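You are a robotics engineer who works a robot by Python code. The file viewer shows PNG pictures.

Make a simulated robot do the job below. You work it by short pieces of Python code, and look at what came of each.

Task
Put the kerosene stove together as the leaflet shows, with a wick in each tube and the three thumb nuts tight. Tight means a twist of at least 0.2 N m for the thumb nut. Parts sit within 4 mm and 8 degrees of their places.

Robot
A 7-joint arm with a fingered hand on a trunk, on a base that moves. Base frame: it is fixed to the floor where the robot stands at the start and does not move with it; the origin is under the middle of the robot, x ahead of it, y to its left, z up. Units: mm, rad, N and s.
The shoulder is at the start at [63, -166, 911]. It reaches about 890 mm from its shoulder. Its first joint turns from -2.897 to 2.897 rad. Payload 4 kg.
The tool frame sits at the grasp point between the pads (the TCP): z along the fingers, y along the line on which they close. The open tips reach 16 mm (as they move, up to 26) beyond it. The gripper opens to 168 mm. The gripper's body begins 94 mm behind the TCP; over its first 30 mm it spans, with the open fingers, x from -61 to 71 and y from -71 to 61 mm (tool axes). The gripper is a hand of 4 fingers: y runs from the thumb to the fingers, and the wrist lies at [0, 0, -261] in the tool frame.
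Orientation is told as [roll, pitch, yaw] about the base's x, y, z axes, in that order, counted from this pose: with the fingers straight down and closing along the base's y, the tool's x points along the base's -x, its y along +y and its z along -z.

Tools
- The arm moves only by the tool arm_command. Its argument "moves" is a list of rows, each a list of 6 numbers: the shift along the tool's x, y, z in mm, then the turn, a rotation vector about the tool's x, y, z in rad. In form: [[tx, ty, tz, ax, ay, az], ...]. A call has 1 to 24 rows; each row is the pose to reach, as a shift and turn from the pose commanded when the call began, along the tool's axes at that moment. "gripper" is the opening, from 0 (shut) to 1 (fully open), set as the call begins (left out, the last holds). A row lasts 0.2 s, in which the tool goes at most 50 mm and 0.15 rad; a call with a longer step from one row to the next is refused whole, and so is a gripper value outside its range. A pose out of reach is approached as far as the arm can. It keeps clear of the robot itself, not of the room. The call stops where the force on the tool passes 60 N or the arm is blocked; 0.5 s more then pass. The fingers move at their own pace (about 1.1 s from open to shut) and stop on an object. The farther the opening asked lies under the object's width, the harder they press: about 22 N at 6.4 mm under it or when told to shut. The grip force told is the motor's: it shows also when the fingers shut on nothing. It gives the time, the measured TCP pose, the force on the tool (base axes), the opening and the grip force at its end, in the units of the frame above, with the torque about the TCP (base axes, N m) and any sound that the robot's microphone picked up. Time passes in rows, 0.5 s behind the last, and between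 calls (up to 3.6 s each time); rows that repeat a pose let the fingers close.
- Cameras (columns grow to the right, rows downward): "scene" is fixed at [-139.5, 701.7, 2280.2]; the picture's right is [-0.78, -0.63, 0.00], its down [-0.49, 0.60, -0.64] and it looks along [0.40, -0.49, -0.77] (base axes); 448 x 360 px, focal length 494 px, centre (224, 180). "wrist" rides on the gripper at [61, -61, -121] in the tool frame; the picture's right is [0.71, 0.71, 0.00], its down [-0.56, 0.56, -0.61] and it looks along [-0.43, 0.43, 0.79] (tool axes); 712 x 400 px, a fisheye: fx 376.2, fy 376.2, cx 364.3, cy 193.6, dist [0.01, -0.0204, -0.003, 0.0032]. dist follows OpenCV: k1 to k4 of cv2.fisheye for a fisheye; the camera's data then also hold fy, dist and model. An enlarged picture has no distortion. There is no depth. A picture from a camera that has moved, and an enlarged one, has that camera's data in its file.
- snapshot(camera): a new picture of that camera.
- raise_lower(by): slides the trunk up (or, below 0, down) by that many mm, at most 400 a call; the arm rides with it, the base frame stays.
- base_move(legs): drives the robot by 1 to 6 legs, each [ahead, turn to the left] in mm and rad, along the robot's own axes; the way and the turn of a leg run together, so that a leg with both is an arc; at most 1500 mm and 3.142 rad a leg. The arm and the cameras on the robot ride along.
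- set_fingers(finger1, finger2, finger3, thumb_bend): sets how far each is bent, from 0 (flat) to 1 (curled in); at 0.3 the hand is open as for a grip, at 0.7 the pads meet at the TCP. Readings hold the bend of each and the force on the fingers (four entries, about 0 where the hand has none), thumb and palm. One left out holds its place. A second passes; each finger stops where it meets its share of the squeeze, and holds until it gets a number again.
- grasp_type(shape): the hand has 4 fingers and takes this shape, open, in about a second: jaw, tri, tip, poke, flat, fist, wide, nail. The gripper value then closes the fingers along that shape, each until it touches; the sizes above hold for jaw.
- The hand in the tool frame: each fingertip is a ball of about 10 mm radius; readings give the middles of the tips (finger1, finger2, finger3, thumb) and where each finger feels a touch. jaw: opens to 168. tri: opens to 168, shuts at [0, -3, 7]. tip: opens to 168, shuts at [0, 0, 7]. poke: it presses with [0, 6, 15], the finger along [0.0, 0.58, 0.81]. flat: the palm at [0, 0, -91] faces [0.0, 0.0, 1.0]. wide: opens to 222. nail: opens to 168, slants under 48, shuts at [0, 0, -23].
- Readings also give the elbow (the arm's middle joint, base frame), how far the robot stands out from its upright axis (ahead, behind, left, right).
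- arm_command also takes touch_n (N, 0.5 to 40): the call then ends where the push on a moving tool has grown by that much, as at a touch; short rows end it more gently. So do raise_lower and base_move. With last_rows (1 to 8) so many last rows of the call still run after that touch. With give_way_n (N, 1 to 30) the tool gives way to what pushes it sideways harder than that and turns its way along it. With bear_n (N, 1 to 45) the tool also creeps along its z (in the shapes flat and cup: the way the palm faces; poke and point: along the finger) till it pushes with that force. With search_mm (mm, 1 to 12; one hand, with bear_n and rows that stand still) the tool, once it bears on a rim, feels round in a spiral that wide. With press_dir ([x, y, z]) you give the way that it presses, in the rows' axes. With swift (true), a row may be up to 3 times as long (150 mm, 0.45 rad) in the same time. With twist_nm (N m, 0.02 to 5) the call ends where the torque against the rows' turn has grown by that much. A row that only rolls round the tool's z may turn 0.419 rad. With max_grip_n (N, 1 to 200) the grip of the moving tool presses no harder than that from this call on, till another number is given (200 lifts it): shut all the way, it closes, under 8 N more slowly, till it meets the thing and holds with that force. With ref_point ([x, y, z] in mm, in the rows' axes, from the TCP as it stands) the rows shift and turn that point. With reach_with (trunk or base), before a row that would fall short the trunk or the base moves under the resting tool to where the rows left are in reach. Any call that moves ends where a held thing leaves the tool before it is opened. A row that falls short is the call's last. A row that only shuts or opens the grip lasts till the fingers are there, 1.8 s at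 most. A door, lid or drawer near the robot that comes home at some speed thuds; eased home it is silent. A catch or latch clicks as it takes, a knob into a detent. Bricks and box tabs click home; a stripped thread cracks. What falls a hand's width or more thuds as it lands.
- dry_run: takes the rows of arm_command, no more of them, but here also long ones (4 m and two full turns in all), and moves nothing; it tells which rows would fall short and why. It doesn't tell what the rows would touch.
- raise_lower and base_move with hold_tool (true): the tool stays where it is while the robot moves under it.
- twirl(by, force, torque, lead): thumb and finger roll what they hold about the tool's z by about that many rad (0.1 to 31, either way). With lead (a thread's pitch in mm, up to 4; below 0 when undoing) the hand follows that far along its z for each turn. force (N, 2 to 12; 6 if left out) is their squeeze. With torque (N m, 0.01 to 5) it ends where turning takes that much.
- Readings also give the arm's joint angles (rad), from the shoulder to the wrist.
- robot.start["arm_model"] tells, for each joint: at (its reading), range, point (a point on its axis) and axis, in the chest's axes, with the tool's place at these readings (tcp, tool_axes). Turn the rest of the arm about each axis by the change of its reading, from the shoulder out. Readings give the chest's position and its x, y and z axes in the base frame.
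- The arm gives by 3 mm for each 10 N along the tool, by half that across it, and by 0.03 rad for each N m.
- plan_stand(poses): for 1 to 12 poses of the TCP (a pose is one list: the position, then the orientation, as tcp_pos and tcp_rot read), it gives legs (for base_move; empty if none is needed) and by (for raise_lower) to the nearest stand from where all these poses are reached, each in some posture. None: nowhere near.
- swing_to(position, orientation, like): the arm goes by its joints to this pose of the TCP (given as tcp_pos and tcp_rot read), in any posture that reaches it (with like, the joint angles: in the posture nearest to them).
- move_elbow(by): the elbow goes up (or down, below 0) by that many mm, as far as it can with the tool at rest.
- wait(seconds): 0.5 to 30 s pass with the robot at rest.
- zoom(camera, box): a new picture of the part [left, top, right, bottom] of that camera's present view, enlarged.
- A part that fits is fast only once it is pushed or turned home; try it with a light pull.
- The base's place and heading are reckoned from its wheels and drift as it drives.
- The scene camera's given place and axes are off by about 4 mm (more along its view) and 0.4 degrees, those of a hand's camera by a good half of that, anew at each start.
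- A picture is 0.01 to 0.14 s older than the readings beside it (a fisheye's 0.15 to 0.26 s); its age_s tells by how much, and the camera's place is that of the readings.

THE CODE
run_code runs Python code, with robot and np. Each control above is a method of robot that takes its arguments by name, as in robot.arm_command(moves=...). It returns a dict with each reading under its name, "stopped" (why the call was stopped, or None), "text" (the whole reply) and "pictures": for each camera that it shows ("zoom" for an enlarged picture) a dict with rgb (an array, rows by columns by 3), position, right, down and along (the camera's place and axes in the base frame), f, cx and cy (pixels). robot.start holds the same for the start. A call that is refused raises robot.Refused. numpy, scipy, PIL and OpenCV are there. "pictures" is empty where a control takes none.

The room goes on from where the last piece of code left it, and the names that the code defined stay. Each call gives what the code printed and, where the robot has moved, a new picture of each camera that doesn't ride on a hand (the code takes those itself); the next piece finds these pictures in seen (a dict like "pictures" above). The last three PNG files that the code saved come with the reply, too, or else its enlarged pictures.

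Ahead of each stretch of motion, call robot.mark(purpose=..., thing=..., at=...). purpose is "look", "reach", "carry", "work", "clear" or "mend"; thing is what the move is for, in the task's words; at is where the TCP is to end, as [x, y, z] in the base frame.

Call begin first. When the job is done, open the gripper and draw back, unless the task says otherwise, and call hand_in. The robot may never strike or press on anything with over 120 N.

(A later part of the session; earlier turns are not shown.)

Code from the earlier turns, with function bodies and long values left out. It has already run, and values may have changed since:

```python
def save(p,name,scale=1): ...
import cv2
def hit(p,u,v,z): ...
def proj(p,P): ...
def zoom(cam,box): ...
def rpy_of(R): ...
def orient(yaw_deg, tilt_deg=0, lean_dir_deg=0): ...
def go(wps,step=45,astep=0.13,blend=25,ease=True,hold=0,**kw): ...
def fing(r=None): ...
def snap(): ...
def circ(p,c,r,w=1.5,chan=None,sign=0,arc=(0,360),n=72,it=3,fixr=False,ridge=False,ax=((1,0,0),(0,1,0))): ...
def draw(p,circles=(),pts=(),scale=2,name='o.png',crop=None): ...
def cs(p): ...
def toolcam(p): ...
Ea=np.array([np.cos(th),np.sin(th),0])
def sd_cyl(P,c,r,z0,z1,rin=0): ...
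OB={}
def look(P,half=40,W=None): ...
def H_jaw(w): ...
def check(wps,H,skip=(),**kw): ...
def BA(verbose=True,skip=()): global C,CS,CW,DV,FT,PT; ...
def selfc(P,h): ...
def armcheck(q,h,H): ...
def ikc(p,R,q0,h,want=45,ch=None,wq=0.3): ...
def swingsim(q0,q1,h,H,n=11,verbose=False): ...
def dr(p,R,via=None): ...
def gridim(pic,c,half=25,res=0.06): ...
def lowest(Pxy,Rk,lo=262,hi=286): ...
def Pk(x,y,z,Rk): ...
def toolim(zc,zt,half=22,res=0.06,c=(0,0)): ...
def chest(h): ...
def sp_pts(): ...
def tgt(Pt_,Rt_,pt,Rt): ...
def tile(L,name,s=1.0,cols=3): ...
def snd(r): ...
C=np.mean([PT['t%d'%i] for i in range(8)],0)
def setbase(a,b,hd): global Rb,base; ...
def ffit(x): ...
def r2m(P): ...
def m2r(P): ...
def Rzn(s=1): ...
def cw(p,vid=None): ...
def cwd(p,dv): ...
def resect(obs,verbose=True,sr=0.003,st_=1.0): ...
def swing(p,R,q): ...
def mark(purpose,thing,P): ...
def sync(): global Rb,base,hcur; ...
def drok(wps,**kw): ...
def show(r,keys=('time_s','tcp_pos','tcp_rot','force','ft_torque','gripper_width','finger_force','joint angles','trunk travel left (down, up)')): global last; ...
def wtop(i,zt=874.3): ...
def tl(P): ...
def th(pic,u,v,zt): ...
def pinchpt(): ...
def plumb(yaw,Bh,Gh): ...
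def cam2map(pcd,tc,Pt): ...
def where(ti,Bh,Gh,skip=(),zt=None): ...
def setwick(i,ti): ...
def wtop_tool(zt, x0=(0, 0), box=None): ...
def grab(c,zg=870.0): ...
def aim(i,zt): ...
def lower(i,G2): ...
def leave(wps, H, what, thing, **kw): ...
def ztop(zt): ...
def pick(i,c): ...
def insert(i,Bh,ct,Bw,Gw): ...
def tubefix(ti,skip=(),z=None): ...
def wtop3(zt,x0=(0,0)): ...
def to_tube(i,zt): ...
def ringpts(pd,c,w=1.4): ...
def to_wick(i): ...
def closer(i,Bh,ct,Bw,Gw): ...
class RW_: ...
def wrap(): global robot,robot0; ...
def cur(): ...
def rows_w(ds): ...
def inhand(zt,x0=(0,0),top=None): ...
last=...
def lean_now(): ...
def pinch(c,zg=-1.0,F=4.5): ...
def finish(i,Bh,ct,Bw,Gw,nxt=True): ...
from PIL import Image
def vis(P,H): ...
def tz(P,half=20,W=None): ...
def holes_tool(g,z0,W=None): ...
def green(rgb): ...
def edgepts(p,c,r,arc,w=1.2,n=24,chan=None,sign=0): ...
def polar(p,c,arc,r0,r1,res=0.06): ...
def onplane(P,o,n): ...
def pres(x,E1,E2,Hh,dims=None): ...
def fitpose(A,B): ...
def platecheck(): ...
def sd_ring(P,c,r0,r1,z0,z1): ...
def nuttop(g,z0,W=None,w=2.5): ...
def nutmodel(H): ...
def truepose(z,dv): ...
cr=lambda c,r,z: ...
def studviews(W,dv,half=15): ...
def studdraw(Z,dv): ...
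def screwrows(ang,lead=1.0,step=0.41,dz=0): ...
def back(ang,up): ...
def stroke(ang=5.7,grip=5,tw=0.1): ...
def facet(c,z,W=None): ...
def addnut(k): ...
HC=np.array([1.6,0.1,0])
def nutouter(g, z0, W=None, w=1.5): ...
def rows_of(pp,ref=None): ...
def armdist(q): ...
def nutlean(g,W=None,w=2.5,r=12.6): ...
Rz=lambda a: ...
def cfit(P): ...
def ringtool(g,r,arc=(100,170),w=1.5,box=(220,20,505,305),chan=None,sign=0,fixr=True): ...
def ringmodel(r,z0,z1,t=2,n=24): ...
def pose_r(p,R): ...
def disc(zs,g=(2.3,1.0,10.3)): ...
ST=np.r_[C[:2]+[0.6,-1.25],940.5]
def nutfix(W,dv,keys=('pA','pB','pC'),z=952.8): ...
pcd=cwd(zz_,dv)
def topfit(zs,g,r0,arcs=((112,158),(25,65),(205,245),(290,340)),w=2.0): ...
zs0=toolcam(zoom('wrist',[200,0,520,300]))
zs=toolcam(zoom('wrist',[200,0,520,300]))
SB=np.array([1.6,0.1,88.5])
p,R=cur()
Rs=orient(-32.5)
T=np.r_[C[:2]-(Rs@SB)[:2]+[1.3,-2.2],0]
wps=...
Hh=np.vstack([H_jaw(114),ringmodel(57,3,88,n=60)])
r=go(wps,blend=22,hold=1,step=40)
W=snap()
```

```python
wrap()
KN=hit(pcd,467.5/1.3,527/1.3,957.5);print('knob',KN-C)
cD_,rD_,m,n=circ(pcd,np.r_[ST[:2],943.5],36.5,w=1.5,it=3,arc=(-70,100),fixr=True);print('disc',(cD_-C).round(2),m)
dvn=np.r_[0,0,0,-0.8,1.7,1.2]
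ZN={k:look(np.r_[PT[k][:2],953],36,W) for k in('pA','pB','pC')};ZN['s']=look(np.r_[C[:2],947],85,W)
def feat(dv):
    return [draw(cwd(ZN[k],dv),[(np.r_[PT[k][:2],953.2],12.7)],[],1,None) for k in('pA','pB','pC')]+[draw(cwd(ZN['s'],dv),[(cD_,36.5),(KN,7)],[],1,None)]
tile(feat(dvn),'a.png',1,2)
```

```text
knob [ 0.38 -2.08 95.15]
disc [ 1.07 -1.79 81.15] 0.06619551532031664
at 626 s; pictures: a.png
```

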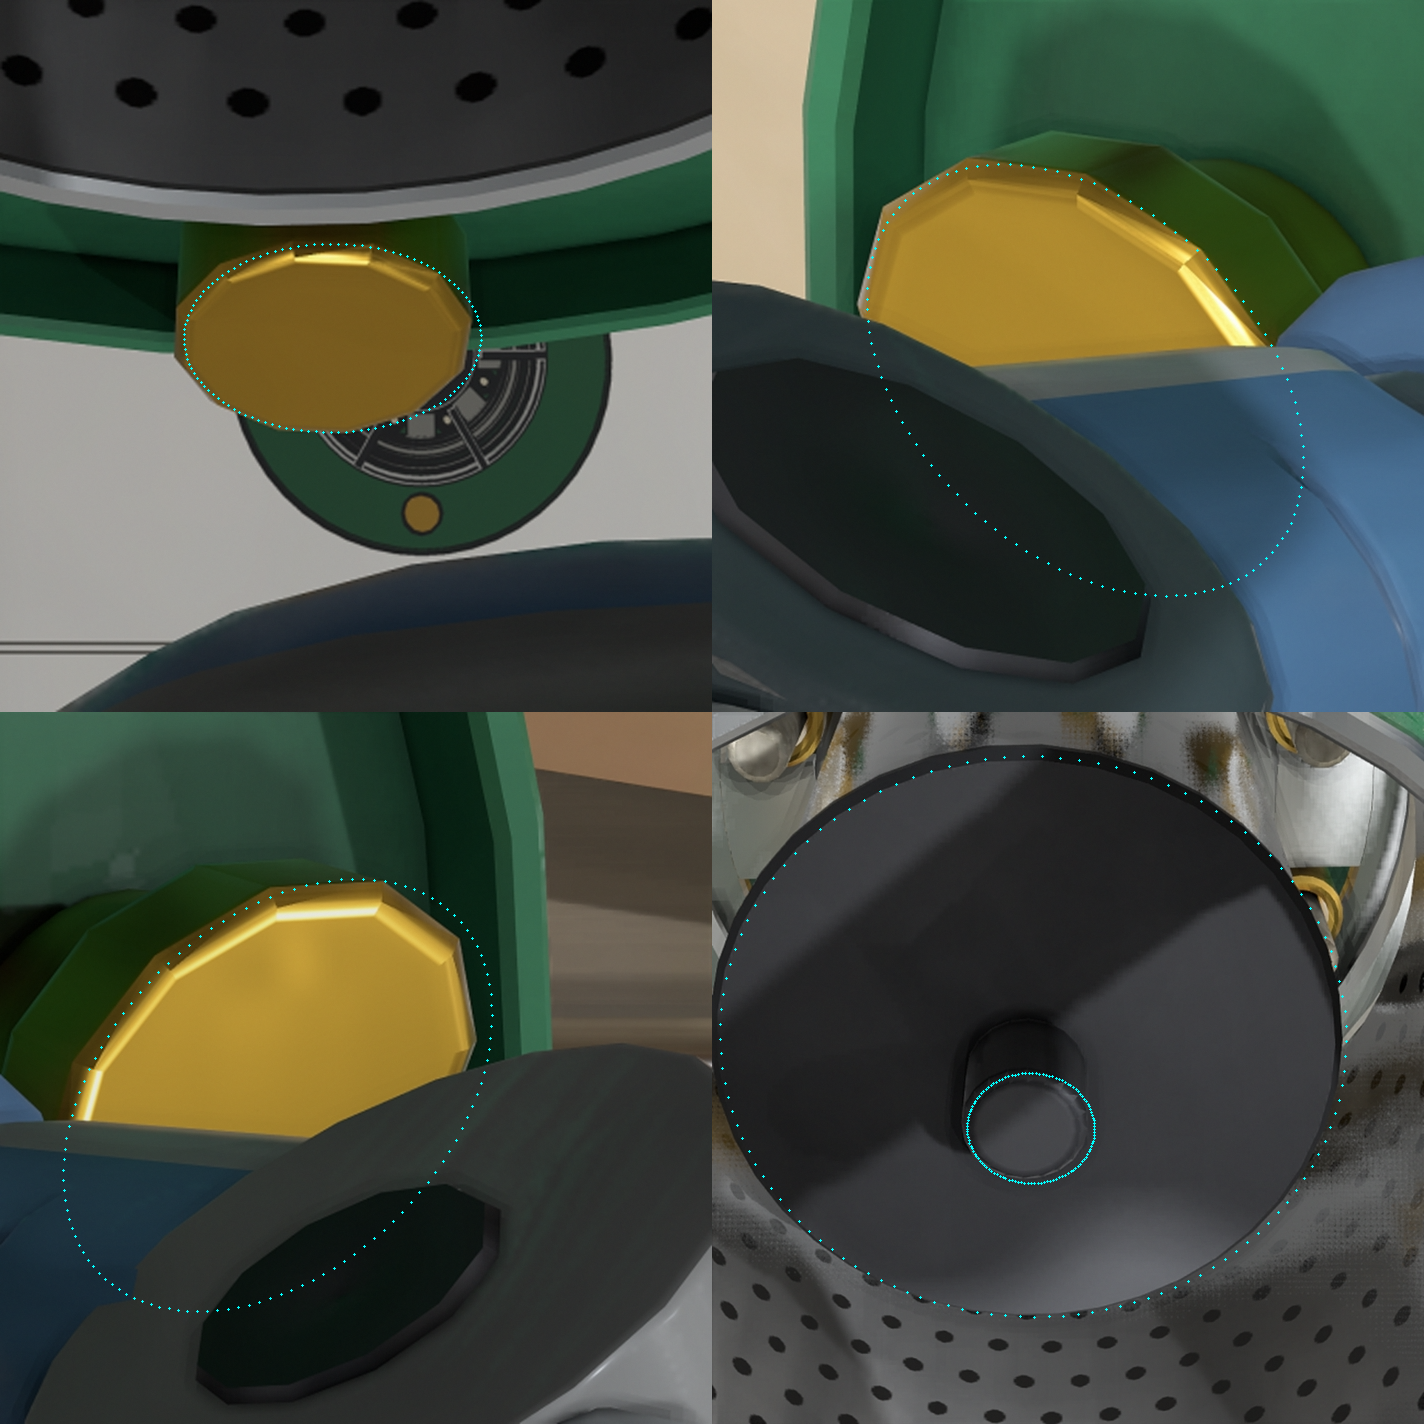

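```python
wrap()
def shifted(z,P,du,dv_,s=2):
    u=proj(cwd(z,dvn),P);return (z,P,u[0]+du,u[1]+dv_,s)
obs=[shifted(ZN['pA'],np.r_[PT['pA'][:2],953.2],-10,-1),shifted(ZN['pB'],np.r_[PT['pB'][:2],953.2],-7,-4,4),shifted(ZN['pC'],np.r_[PT['pC'][:2],953.2],-15,2,4),shifted(ZN['s'],KN,-6,-1,1.5)]
dv=resect(obs,sr=0.002,st_=3.0);pt,Rt=truepose(W,dv);e=pt+Rt@SB-np.r_[C[:2],859.5];print('foot - seat',e.round(2),np.round(rpy_of(Rt),4))
assert np.linalg.norm(e[:2])<4
c=np.r_[-e[:2],0];h0=e[2]
r=robot.arm_command(moves=rows_w([c*0.7+[0,0,-4]]+[c+[0,0,-d] for d in [9,14,18]+[h0+k for k in(-8,-5.5,-3,-1,1,3)]]),touch_n=3);show(r);fing();print(r['text'].split('\n')[-1])
W=snap();save(W,'a.png',2)
ZN={k:look(np.r_[PT[k][:2],953],36,W) for k in('pA','pB','pC')};ZN['s']=look(np.r_[C[:2],947],100,W);tile(feat(dv),'b.png',0.7,4)
pt,Rt=truepose(W,dv);print('foot - seat',(pt+Rt@SB-np.r_[C[:2],859.5]).round(2))
```

```text
resect [-0.1  0.8  1.3] [-0.88  2.28  1.57] res 0.5
foot - seat [ 0.09 -0.24 31.97] [ 0.    0.   -0.57]
stopped: stopped in row 10: the force on the tool changed by as much  | time_s=628.9 tcp_po=[560.0, -136.8, 947.5] tcp_ro=[0.002, 0.002, -0.566] force=[1.2, 0.0, 0.6] ft_tor=[0.01, 0.06, -0.01] grippe=108.1 finger=7.3 joint =[1.182, -2.002, 0.094, 2.164, -0.002, 0.883, 0.045] trunk =[-589.0, 1.0]
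{'gripper_width': 108.1, 'finger_force': 7.3, 'shape': 'jaw', 'bend': [0.45, 0.44, 0.44, 0.45], 'finger forces': [7.1, 6.6, 7.0, 0.0, 6.8, 0.1], 'fingertips': [[63.3, 0.0, 7.5], [-0.9, 63.9, 5.4], [-64.5, 0.1, 7.0], [0.2, -62.8, 7.4]], 'touch': [[55.9, 0.9, 6.7], [-2.0, 57.1, 5.8], [-58.0, -0.2, 6.3], [0.8, -56.3, 6.7]]}
stopped in row 10: the force on the tool changed by as much as was asked; the commanded pose now lies on the row's line, as far along as the tool got
foot - seat [1.33 1.02 1.58]
at 629 s; pictures: scene, a.png, b.png
```

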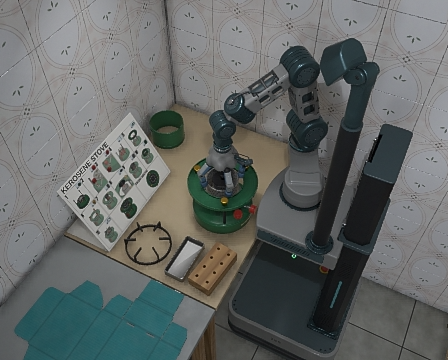

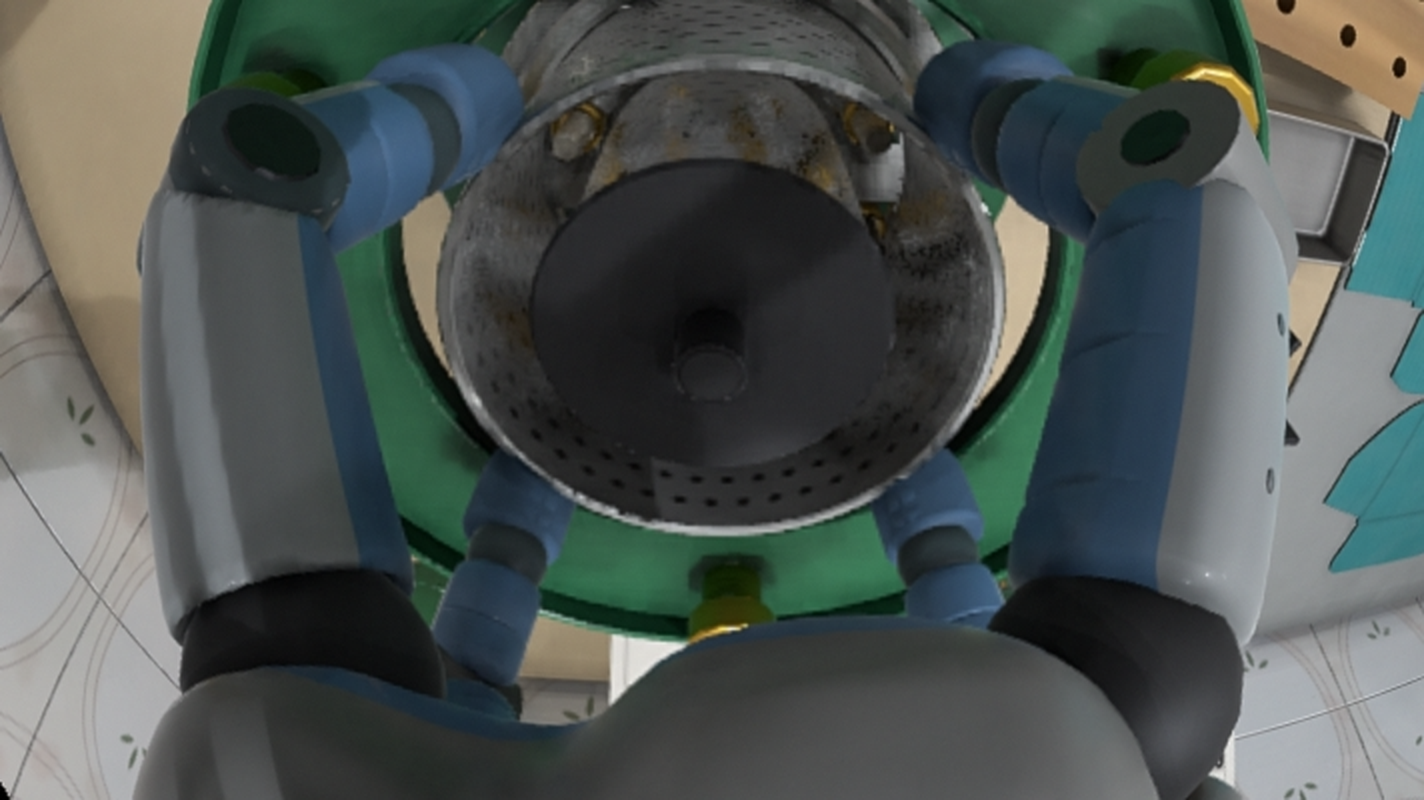

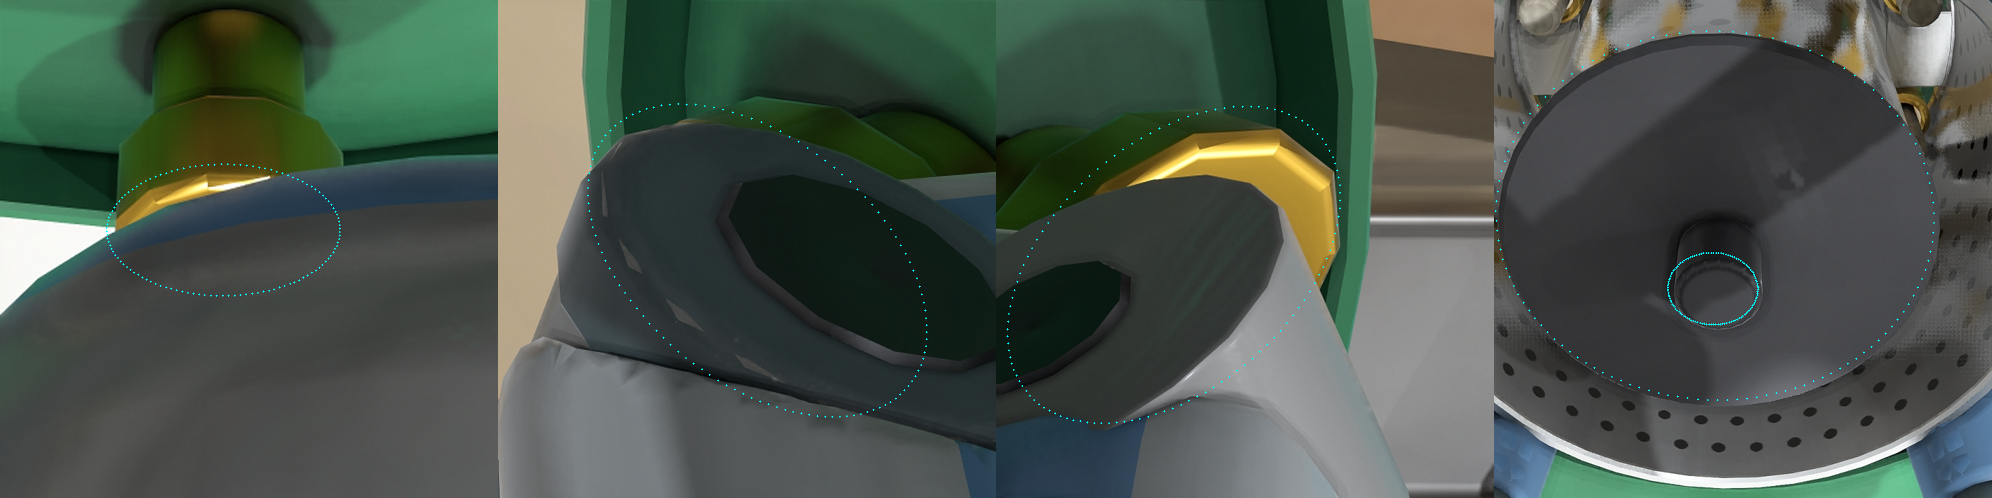

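```python
wrap()
p,R=cur();mark('clear','outer sleeve',p+[0,0,50])
r=robot.arm_command(moves=[[0.]*6],gripper=115/168);show(r);fing()
r=robot.arm_command(moves=rows_w([[0,0,d] for d in (6,20,40,50,50)]));show(r)
W=snap();save(W,'b.png',1.5)
ZN={k:look(np.r_[PT[k][:2],953],36,W) for k in('pA','pB','pC')};ZN['s']=look(np.r_[C[:2],935],150,W)
ims=feat(dvn);ims[3]=draw(cwd(ZN['s'],dvn),[(cD_,36.5),(KN,7),(np.r_[C[:2],944.5],56.7),(np.r_[C[:2],859.5],56.7),(np.r_[C[:2],933],73)],[],1,None);tile(ims,'a.png',1,2)
```

```text
stopped: None | time_s=630.0 tcp_po=[559.7, -136.6, 947.5] tcp_ro=[0.004, 0.0, -0.566] force=[-1.2, 0.4, 0.4] ft_tor=[-0.01, -0.01, 0.0] grippe=114.2 finger=0.0 joint =[1.182, -2.005, 0.093, 2.164, 0.0, 0.881, 0.045] trunk =[-589.0, 1.0]
{'gripper_width': 114.2, 'finger_force': 0.0, 'shape': 'jaw', 'bend': [0.43, 0.43, 0.43, 0.43], 'finger forces': [0.0, 0.8, 2.3, 0.0, 0.1, 0.0], 'fingertips': [[66.9, 0.2, 6.2], [0.1, 67.1, 6.0], [-65.6, -0.3, 6.7], [0.3, -65.9, 7.1]], 'touch': [None, [-5.9, 73.2, 14.3], [-68.5, -1.2, 12.6], None]}
stopped: None | time_s=631.4 tcp_po=[560.7, -138.2, 997.5] tcp_ro=[0.004, 0.0, -0.566] force=[-0.8, -0.3, 0.5] ft_tor=[0.01, -0.02, -0.02] grippe=115.8 finger=0.0 joint =[1.159, -1.983, -0.009, 2.093, -0.002, 1.056, 0.047] trunk =[-589.0, 1.0]
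at 631 s; pictures: scene, b.png, a.png
```

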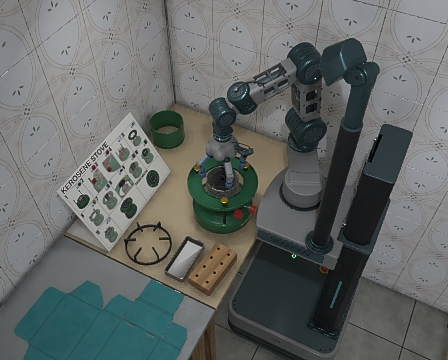

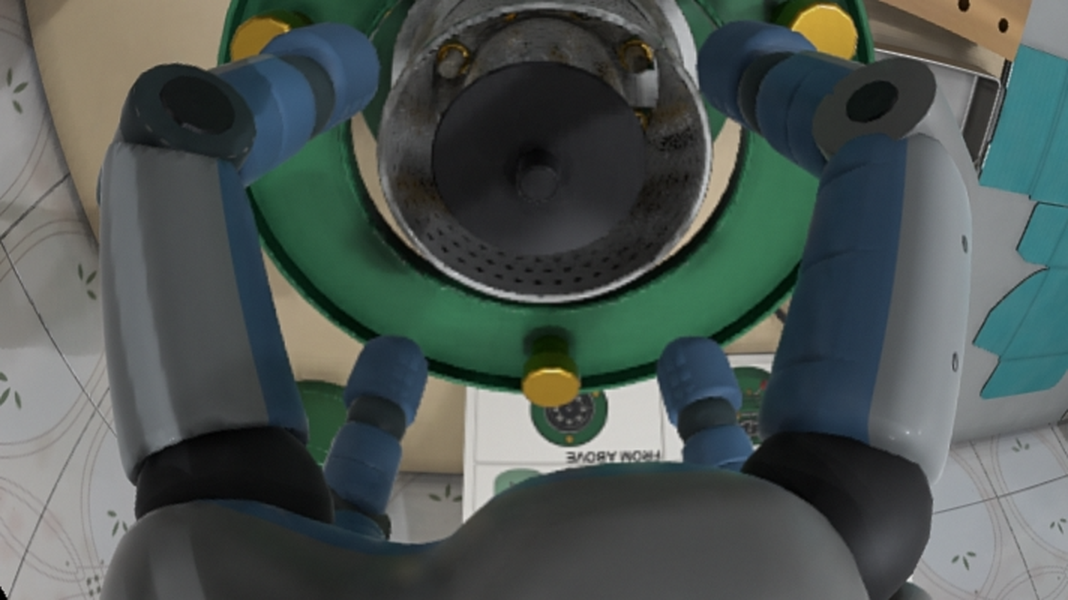

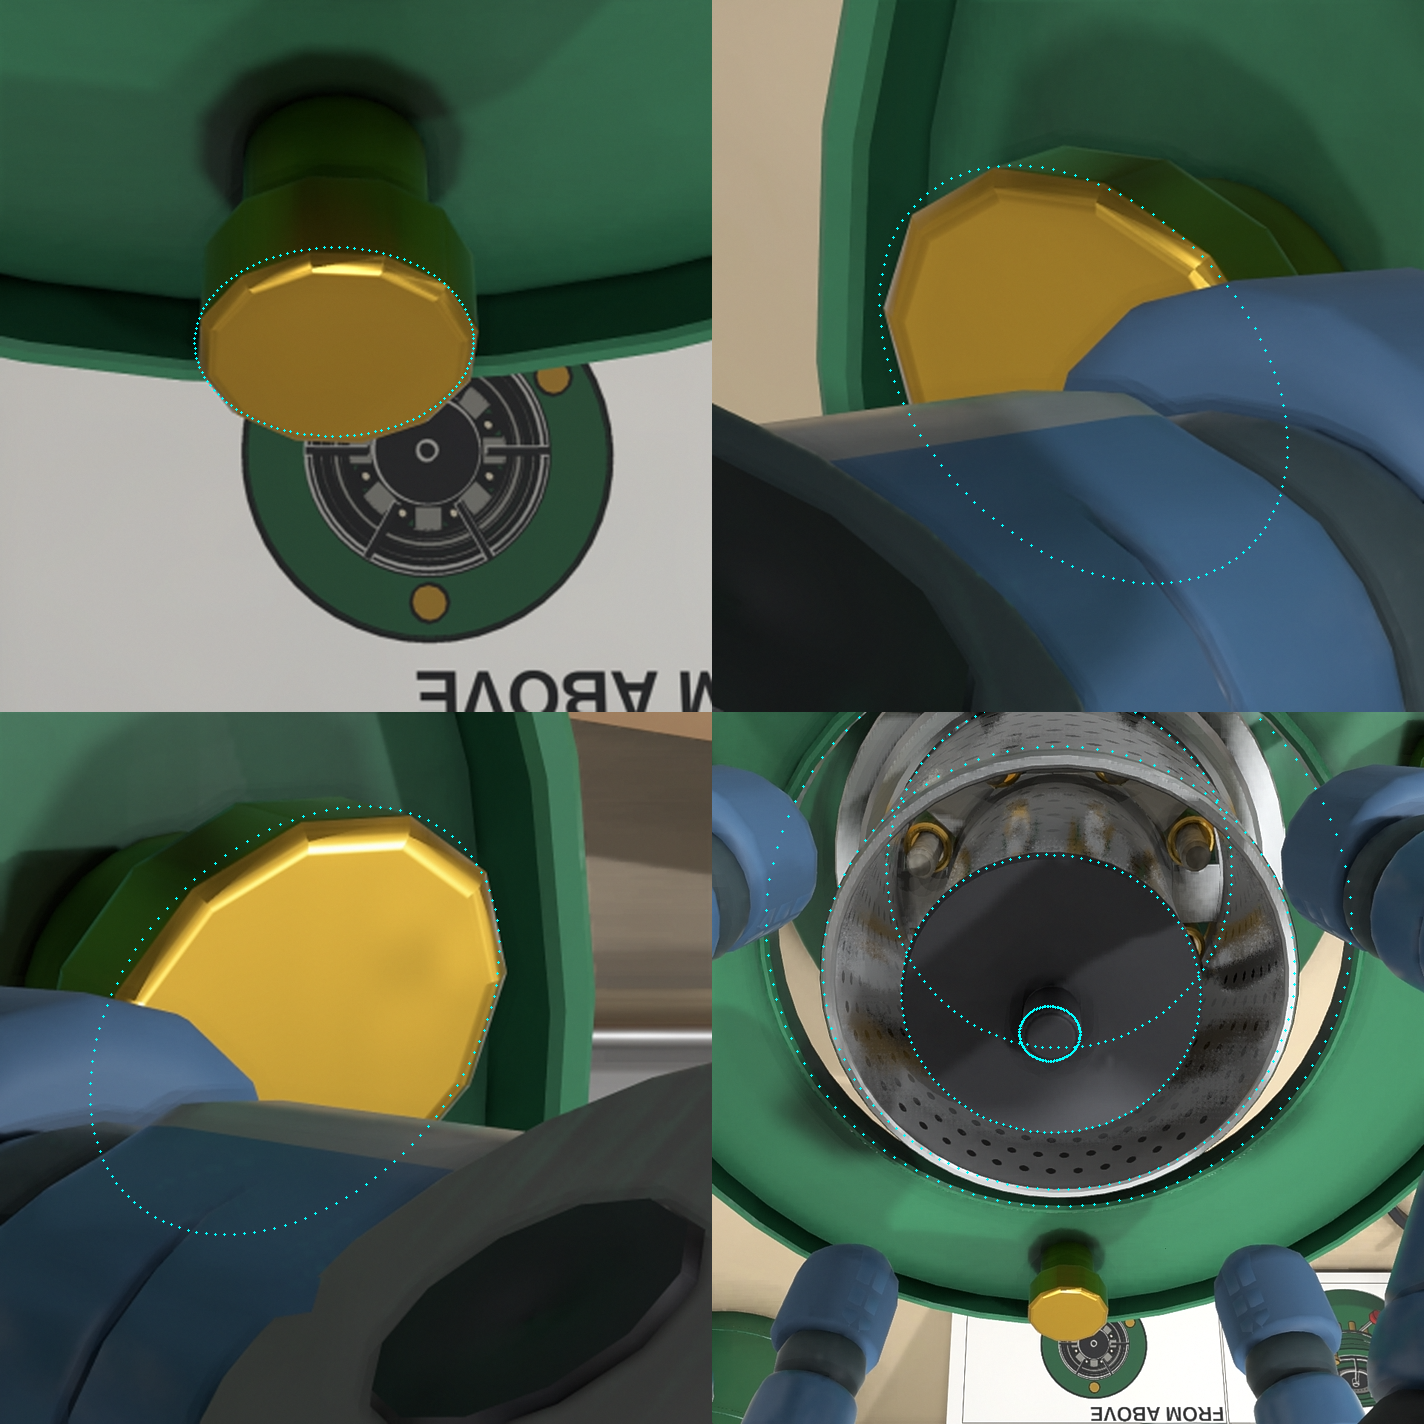

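```python
wrap()
obs=[shifted(ZN['pA'],np.r_[PT['pA'][:2],953.2],3,5),shifted(ZN['pB'],np.r_[PT['pB'][:2],953.2],4,5,4),shifted(ZN['pC'],np.r_[PT['pC'][:2],953.2],4,8,4)]
dv=resect(obs,sr=0.002,st_=3.0)
zt1=zoom('wrist',[245,0,480,210]);pc1=cwd(zt1,dv)
# same edge as measured in the hand
gh,rh,mh=topfit(zs,np.array([1.6,0.1,3.]),56.7,w=1.0);print('in hand',gh.round(2),round(rh,2),round(mh,2))
for z0 in (943,945,947,949):
    g,r_,m=topfit(pc1,np.r_[C[:2]+[0.5+(947-z0)*0.5,0.2],z0],56.7,arcs=((-30,50),(70,130),(-100,-50),(160,220)),w=1.0);print(z0,(g-C)[:2].round(2),round(r_,2),round(m,2))
    if z0==945: im=draw(pc1,[(g,r_),(np.r_[g[:2],859.5],56.7)],[],1,None)
tile([im,cv2.resize(zoom('scene',[195,165,250,215])['rgb'],None,fx=1.6,fy=1.6)],'a.png',1.3,2)
```

```text
resect [0.1 0.1 0.4] [-1.04  1.3   0.92] res 0.2
in hand [1.26 0.09 3.  ] 56.76 0.05
943 [ 3.35 -0.32] 56.92 0.2
945 [ 1.55 -0.01] 57.21 0.16
947 [ 0.04 -0.06] 56.91 0.09
949 [-0.88 -0.26] 56.22 0.11
at 631 s; pictures: a.png
```

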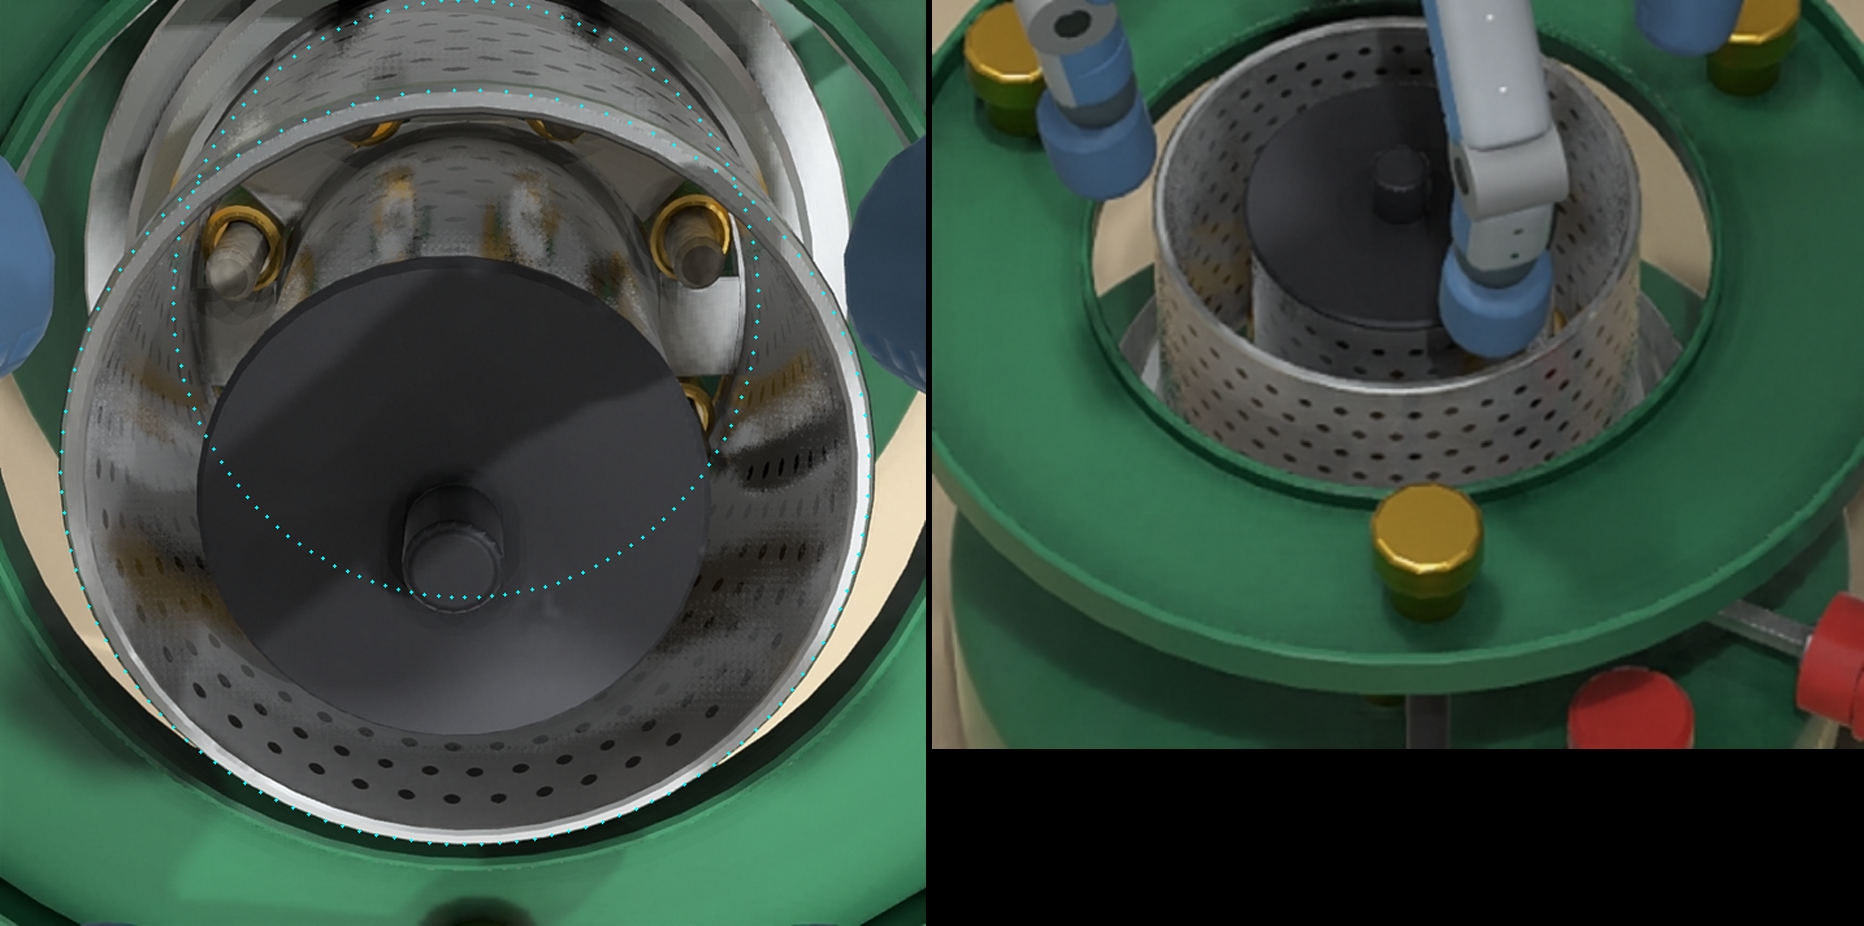

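```python
wrap();sync()
OB['sleeveO']=lambda P:sd_cyl(P,C,57.5,858,948)
DR=np.array([981.5,-283,0]);OB['drum']=lambda P:sd_cyl(P,DR,70,760,853);Rn=orient(-32.5);T=DR-np.r_[(Rn@HC)[:2],0]+[2,-2.5,0]
wps=[(np.array([720,-255,998.]),Rn),(np.array([850,-290,905.]),Rn),(T+[0,0,893],Rn),(T+[0,0,882],Rn)]
check(wps+[(T+[0,0,855],Rn)],H_jaw(156+7),blend=25);drok(wps+[(T+[0,0,853],Rn)],blend=25)
mark('reach','drum',T+[0,0,854])
r=go(wps,blend=25,hold=1,step=42,gripper=156/168);print(r['elbow']);armdist(np.array(last['joint angles']))
W=snap();save(W,'a.png',2)
```

```text
[('drum', (4.3, [985.0, -286.0, 855.0])), ('wallB', (9.2, [985.0, -286.0, 872.0])), ('sleeveI', (23.1, [635.0, -193.0, 998.0])), ('plate', (25.4, [760.0, -266.0, 970.0])), ('NpB', (27.6, [578.0, -151.0, 998.0]))]
stopped: None | time_s=634.4 tcp_po=[983.1, -285.0, 881.2] tcp_ro=[-0.002, 0.004, -0.561] force=[0.0, -0.3, 0.1] ft_tor=[0.0, -0.04, 0.0] grippe=156.2 finger=0.1 joint =[0.71, -0.593, 1.045, 0.855, -0.003, 1.243, -0.894] trunk =[-589.0, 1.0]
[699.8, -318.4, 1204.5]
[(33, 'wallB', 23), (63, 'plate', 0), (65, 'NpB', 0), (79, 'postB', 0), (115, 'sleeveO', 0)] room 151.0
at 634 s; pictures: scene, a.png
```

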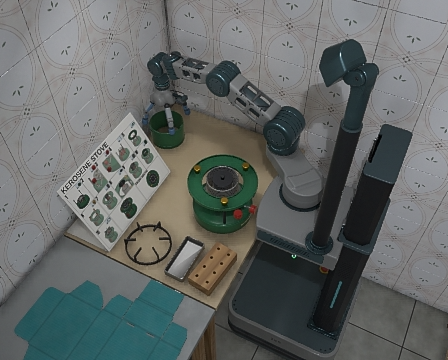

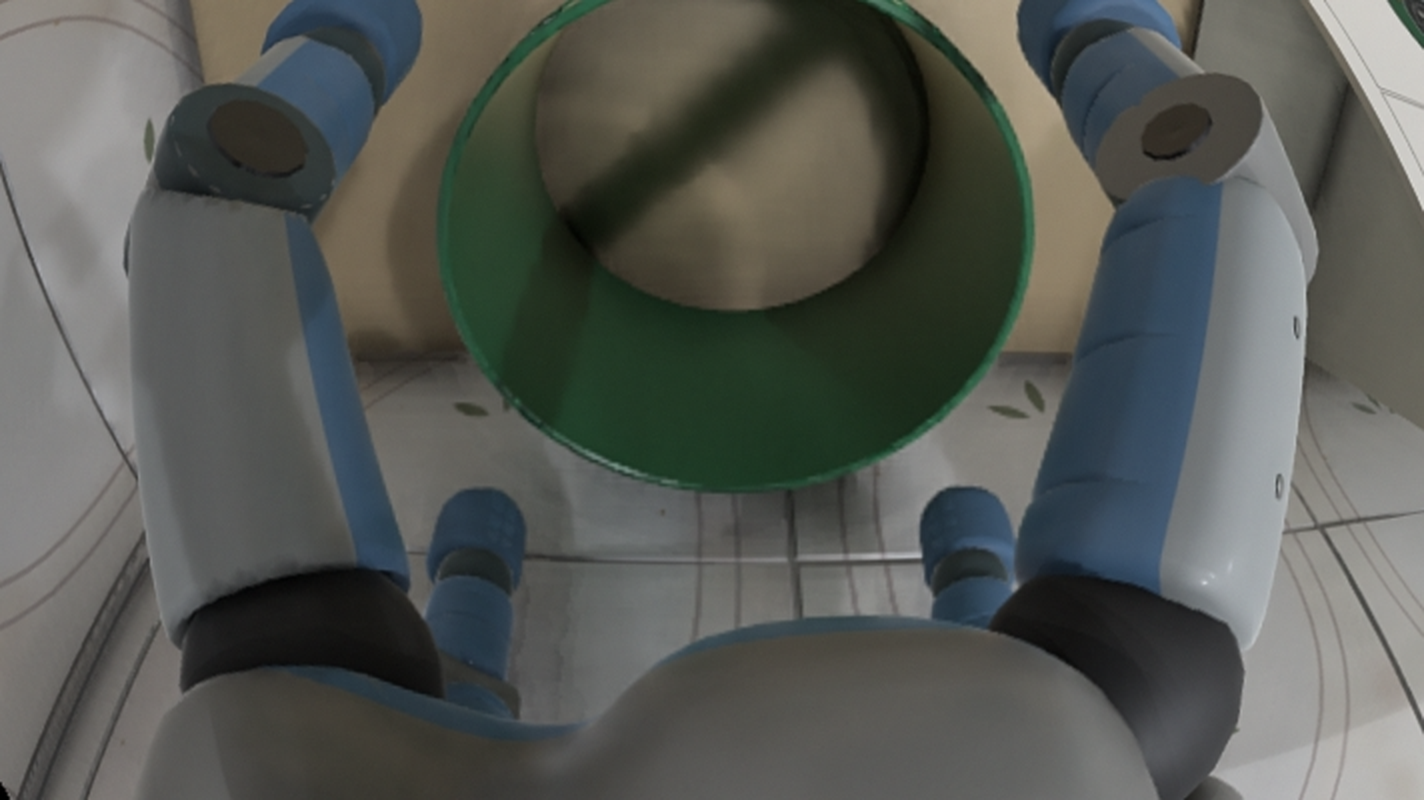

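```python
wrap()
tW=toolcam(W);zs=toolcam(zoom('wrist',[205,0,530,260]));zf=last['tcp_pos'][2]+1.3-760.5
c,r_=cfit([hit(tW,u/2,v/2,zf) for u,v in((536,120),(929,120),(735,311),(600,258),(870,258))]);cf,rf,m,n=circ(zs,c,r_,w=1.5,it=3,arc=(30,240),chan=(1,0,0));print('foot inner',cf.round(2),round(rf,2),round(m,2))
for z0 in (27,30,33):
    c,r_=cfit([hit(tW,u/2,v/2,z0) for u,v in((438,230),(1035,230),(735,493),(560,5),(915,5))]);co,ro,m=topfit(zs,c,r_,w=0.8)
    print(z0,co.round(2),round(ro,2),round(m,2))
    if z0==30: im=draw(zs,[(co,ro),(co+[0,0,0.7],ro-3),(cf,rf)],[],1,None)
tile([im],'a.png',1.6)
```

```text
foot inner [  2.24   3.44 122.  ] 66.64 0.05
27 [ 4.76  1.43 27.  ] 67.99 0.15
30 [ 3.57  2.67 30.  ] 69.4 0.15
33 [ 2.38  3.91 33.  ] 70.8 0.15
at 634 s; pictures: a.png
```

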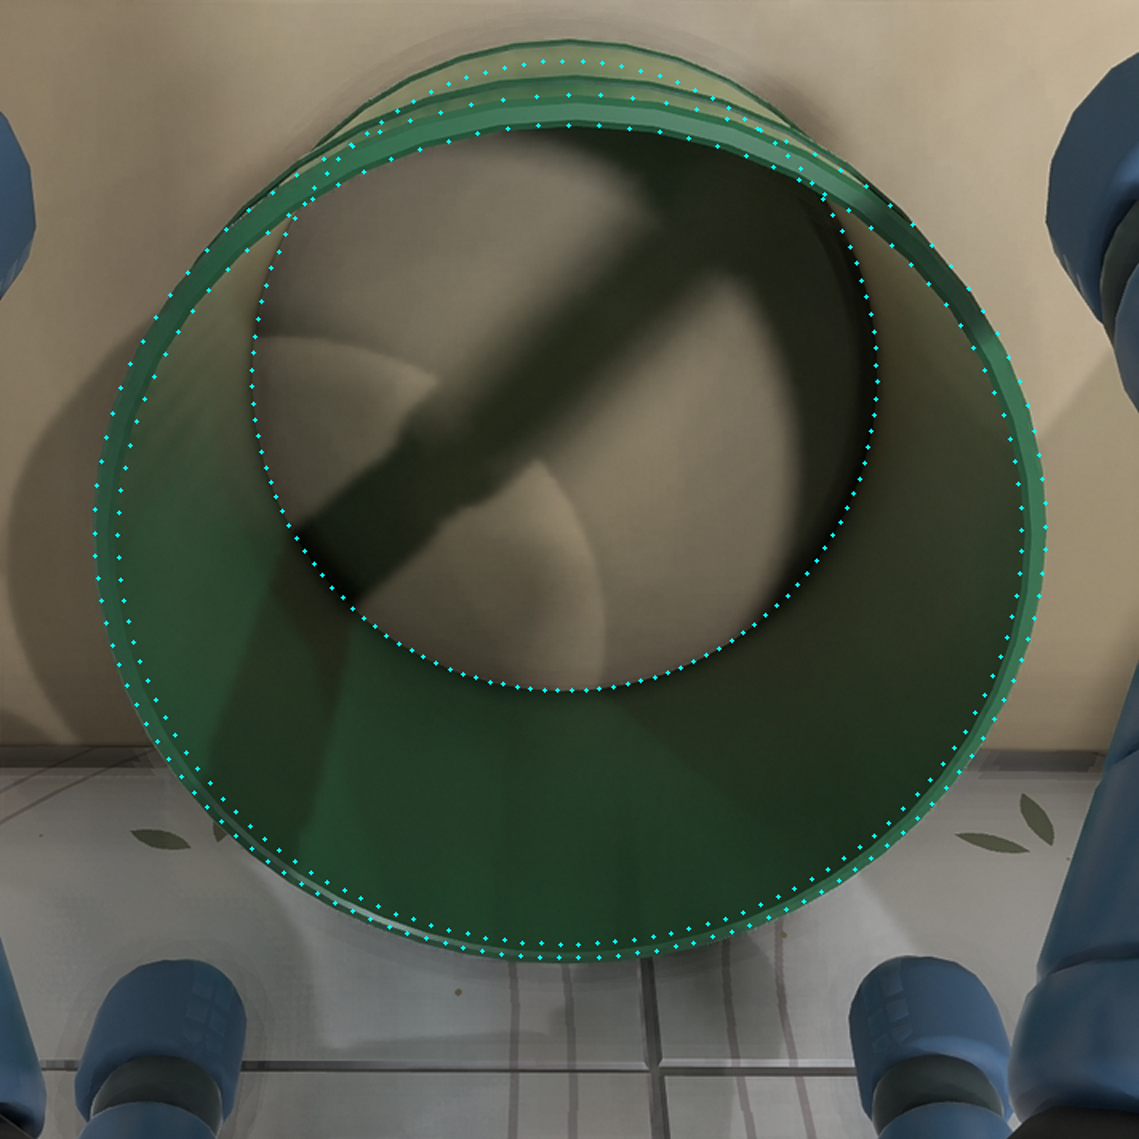

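```python
wrap()
d=np.array([1.3,3.0,28.])
rr=[[float(d[0]*min(1,2*s)),float(d[1]*min(1,2*s)),float(d[2]*s),0,0,0] for s in(0.25,0.55,0.85,1,1)]
r=robot.arm_command(moves=rr);show(r)
zs=toolcam(zoom('wrist',[170,0,560,320]));g,r_,m=topfit(zs,np.array([1.6,0.1,3.]),69.9,arcs=((115,155),(30,60),(210,240),(295,335)),w=2.5);print(g.round(2),round(r_,2),round(m,2))
tile([draw(zs,[(g,r_),(np.r_[g[:2],94],66.7)],[],1,None)],'a.png',1.5)
```

```text
stopped: None | time_s=635.6 tcp_po=[982.9, -279.8, 853.7] tcp_ro=[-0.002, 0.003, -0.563] force=[0.7, -0.3, 0.5] ft_tor=[0.02, 0.01, 0.01] grippe=156.2 finger=0.0 joint =[0.71, -0.6, 1.089, 0.874, 0.0, 1.18, -0.888] trunk =[-589.0, 1.0]
[ 1.24 -0.4   3.  ] 69.12 0.1
at 636 s; pictures: scene, a.png
```

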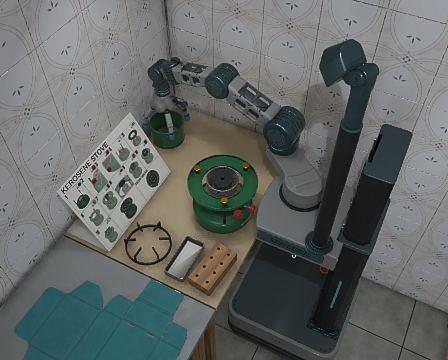

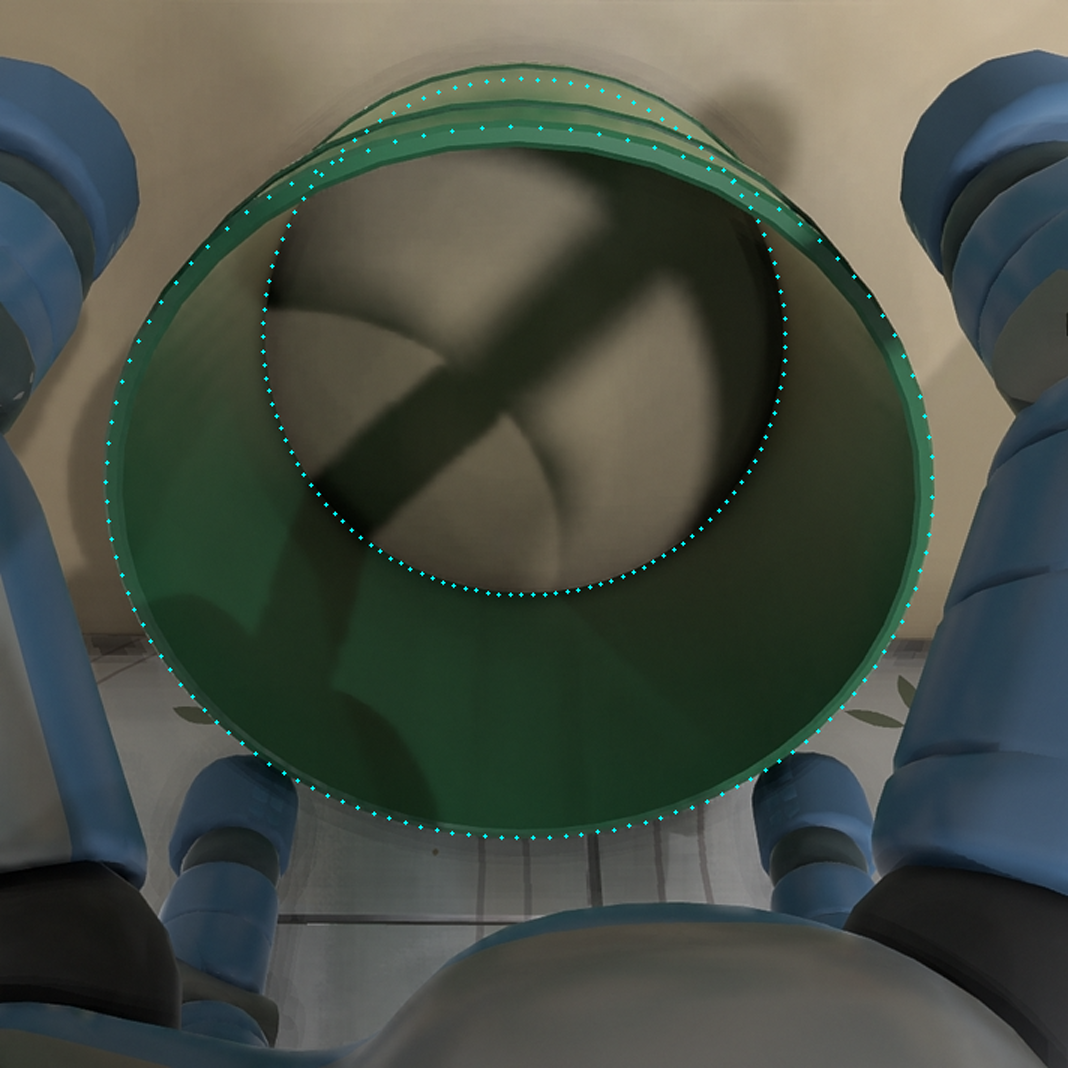

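```python
wrap()
r=robot.arm_command(moves=[[-0.3,-0.4,0.4,0,0,0]]*5,gripper=0,max_grip_n=9);show(r);fing()
zs0=toolcam(zoom('wrist',[170,0,560,320]))
mark('carry','drum',np.r_[C[:2],954])
r=robot.arm_command(moves=rows_w([-Ea*k+[0,0,d] for k,d in((0,0),(0,3),(1,8),(4,15),(4,15),(4,15))]));show(r);fing()
zs=toolcam(zoom('wrist',[170,0,560,320]))
for z in (zs0,zs):
    g,r_,m=topfit(z,np.array([1.6,0.1,3.]),69.3,arcs=((115,155),(30,60),(210,240),(295,335)),w=1.2);print(g.round(2),round(r_,2),round(m,2))
cf,rf,m,n=circ(zs,np.array([1.6,0.1,94.]),66.7,w=2,it=3,arc=(30,240),chan=(1,0,0));print('foot inner',cf.round(2),round(rf,2),round(m,2))
tile([draw(zs,[(g,r_),(cf,rf)],[],1,None)],'a.png',1.3)
```

```text
stopped: None | time_s=637.3 tcp_po=[983.4, -280.3, 853.7] tcp_ro=[0.0, 0.003, -0.561] force=[-0.8, 0.0, 0.4] ft_tor=[0.03, 0.02, 0.05] grippe=136.4 finger=9.0 joint =[0.709, -0.599, 1.089, 0.873, -0.003, 1.18, -0.888] trunk =[-589.0, 1.0]
{'gripper_width': 136.4, 'finger_force': 9.0, 'shape': 'jaw', 'bend': [0.38, 0.38, 0.38, 0.38], 'finger forces': [7.7, 7.5, 6.6, 0.0, 7.6, 0.1], 'fingertips': [[77.1, 0.0, 7.7], [-0.3, 77.3, 6.8], [-77.1, 0.1, 6.3], [0.4, -76.0, 6.7]], 'touch': [[70.1, 0.9, 5.1], [-0.4, 69.8, 4.5], [-70.5, -0.3, 5.2], [0.8, -69.5, 4.2]]}
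stopped: None | time_s=638.7 tcp_po=[978.8, -282.2, 867.5] tcp_ro=[0.0, 0.0, -0.563] force=[-1.1, -0.5, -1.0] ft_tor=[-0.01, 0.0, 0.01] grippe=136.4 finger=8.9 joint =[0.723, -0.616, 1.047, 0.901, 0.0, 1.194, -0.887] trunk =[-589.0, 1.0]
{'gripper_width': 136.4, 'finger_force': 8.9, 'shape': 'jaw', 'bend': [0.38, 0.38, 0.38, 0.38], 'finger forces': [7.7, 7.6, 6.9, 0.1, 7.6, 0.0], 'fingertips': [[75.4, -0.1, 7.2], [-0.3, 77.3, 6.8], [-77.1, 0.1, 6.3], [0.4, -76.0, 6.7]], 'touch': [[69.5, 0.3, 4.6], [-0.6, 70.3, 5.3], [-70.2, 0.4, 4.5], [0.1, -70.6, 4.4]]}
[1.58 0.08 3.  ] 69.91 0.12
[1.18 0.43 3.  ] 69.82 0.11
foot inner [ 1.7 -0.4 94. ] 66.48 0.05
at 639 s; pictures: scene, a.png
```

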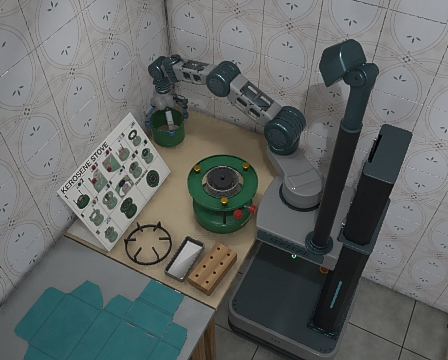

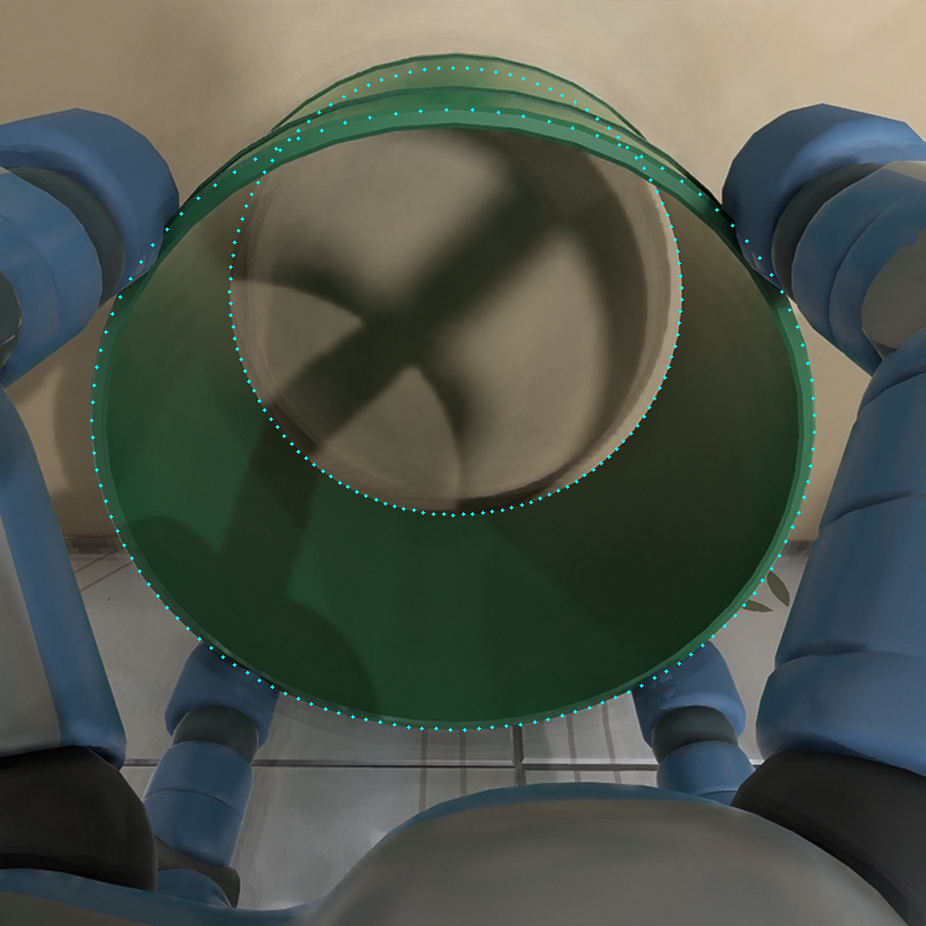

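View leaf.png

```text
The path leaf.png is not an absolute path, it should start with `/`. Maybe you meant /leaf.png?
```

```python
import inspect
import os;print(os.getcwd())
Image.open('leaf.png').save('o1.png')
W=snap();save(W,'o2.png',1.5)
S=robot.snapshot(camera='scene')['pictures']['scene']
u=proj(cs(S),[700,-100,850]);z=zoom('scene',[u[0]-75,u[1]-60,u[0]+75,u[1]+60]);save(z,'o3.png',1.5)
```

```text
/workdir/runs/start0
at 639 s; pictures: o1.png, o2.png, o3.png
```

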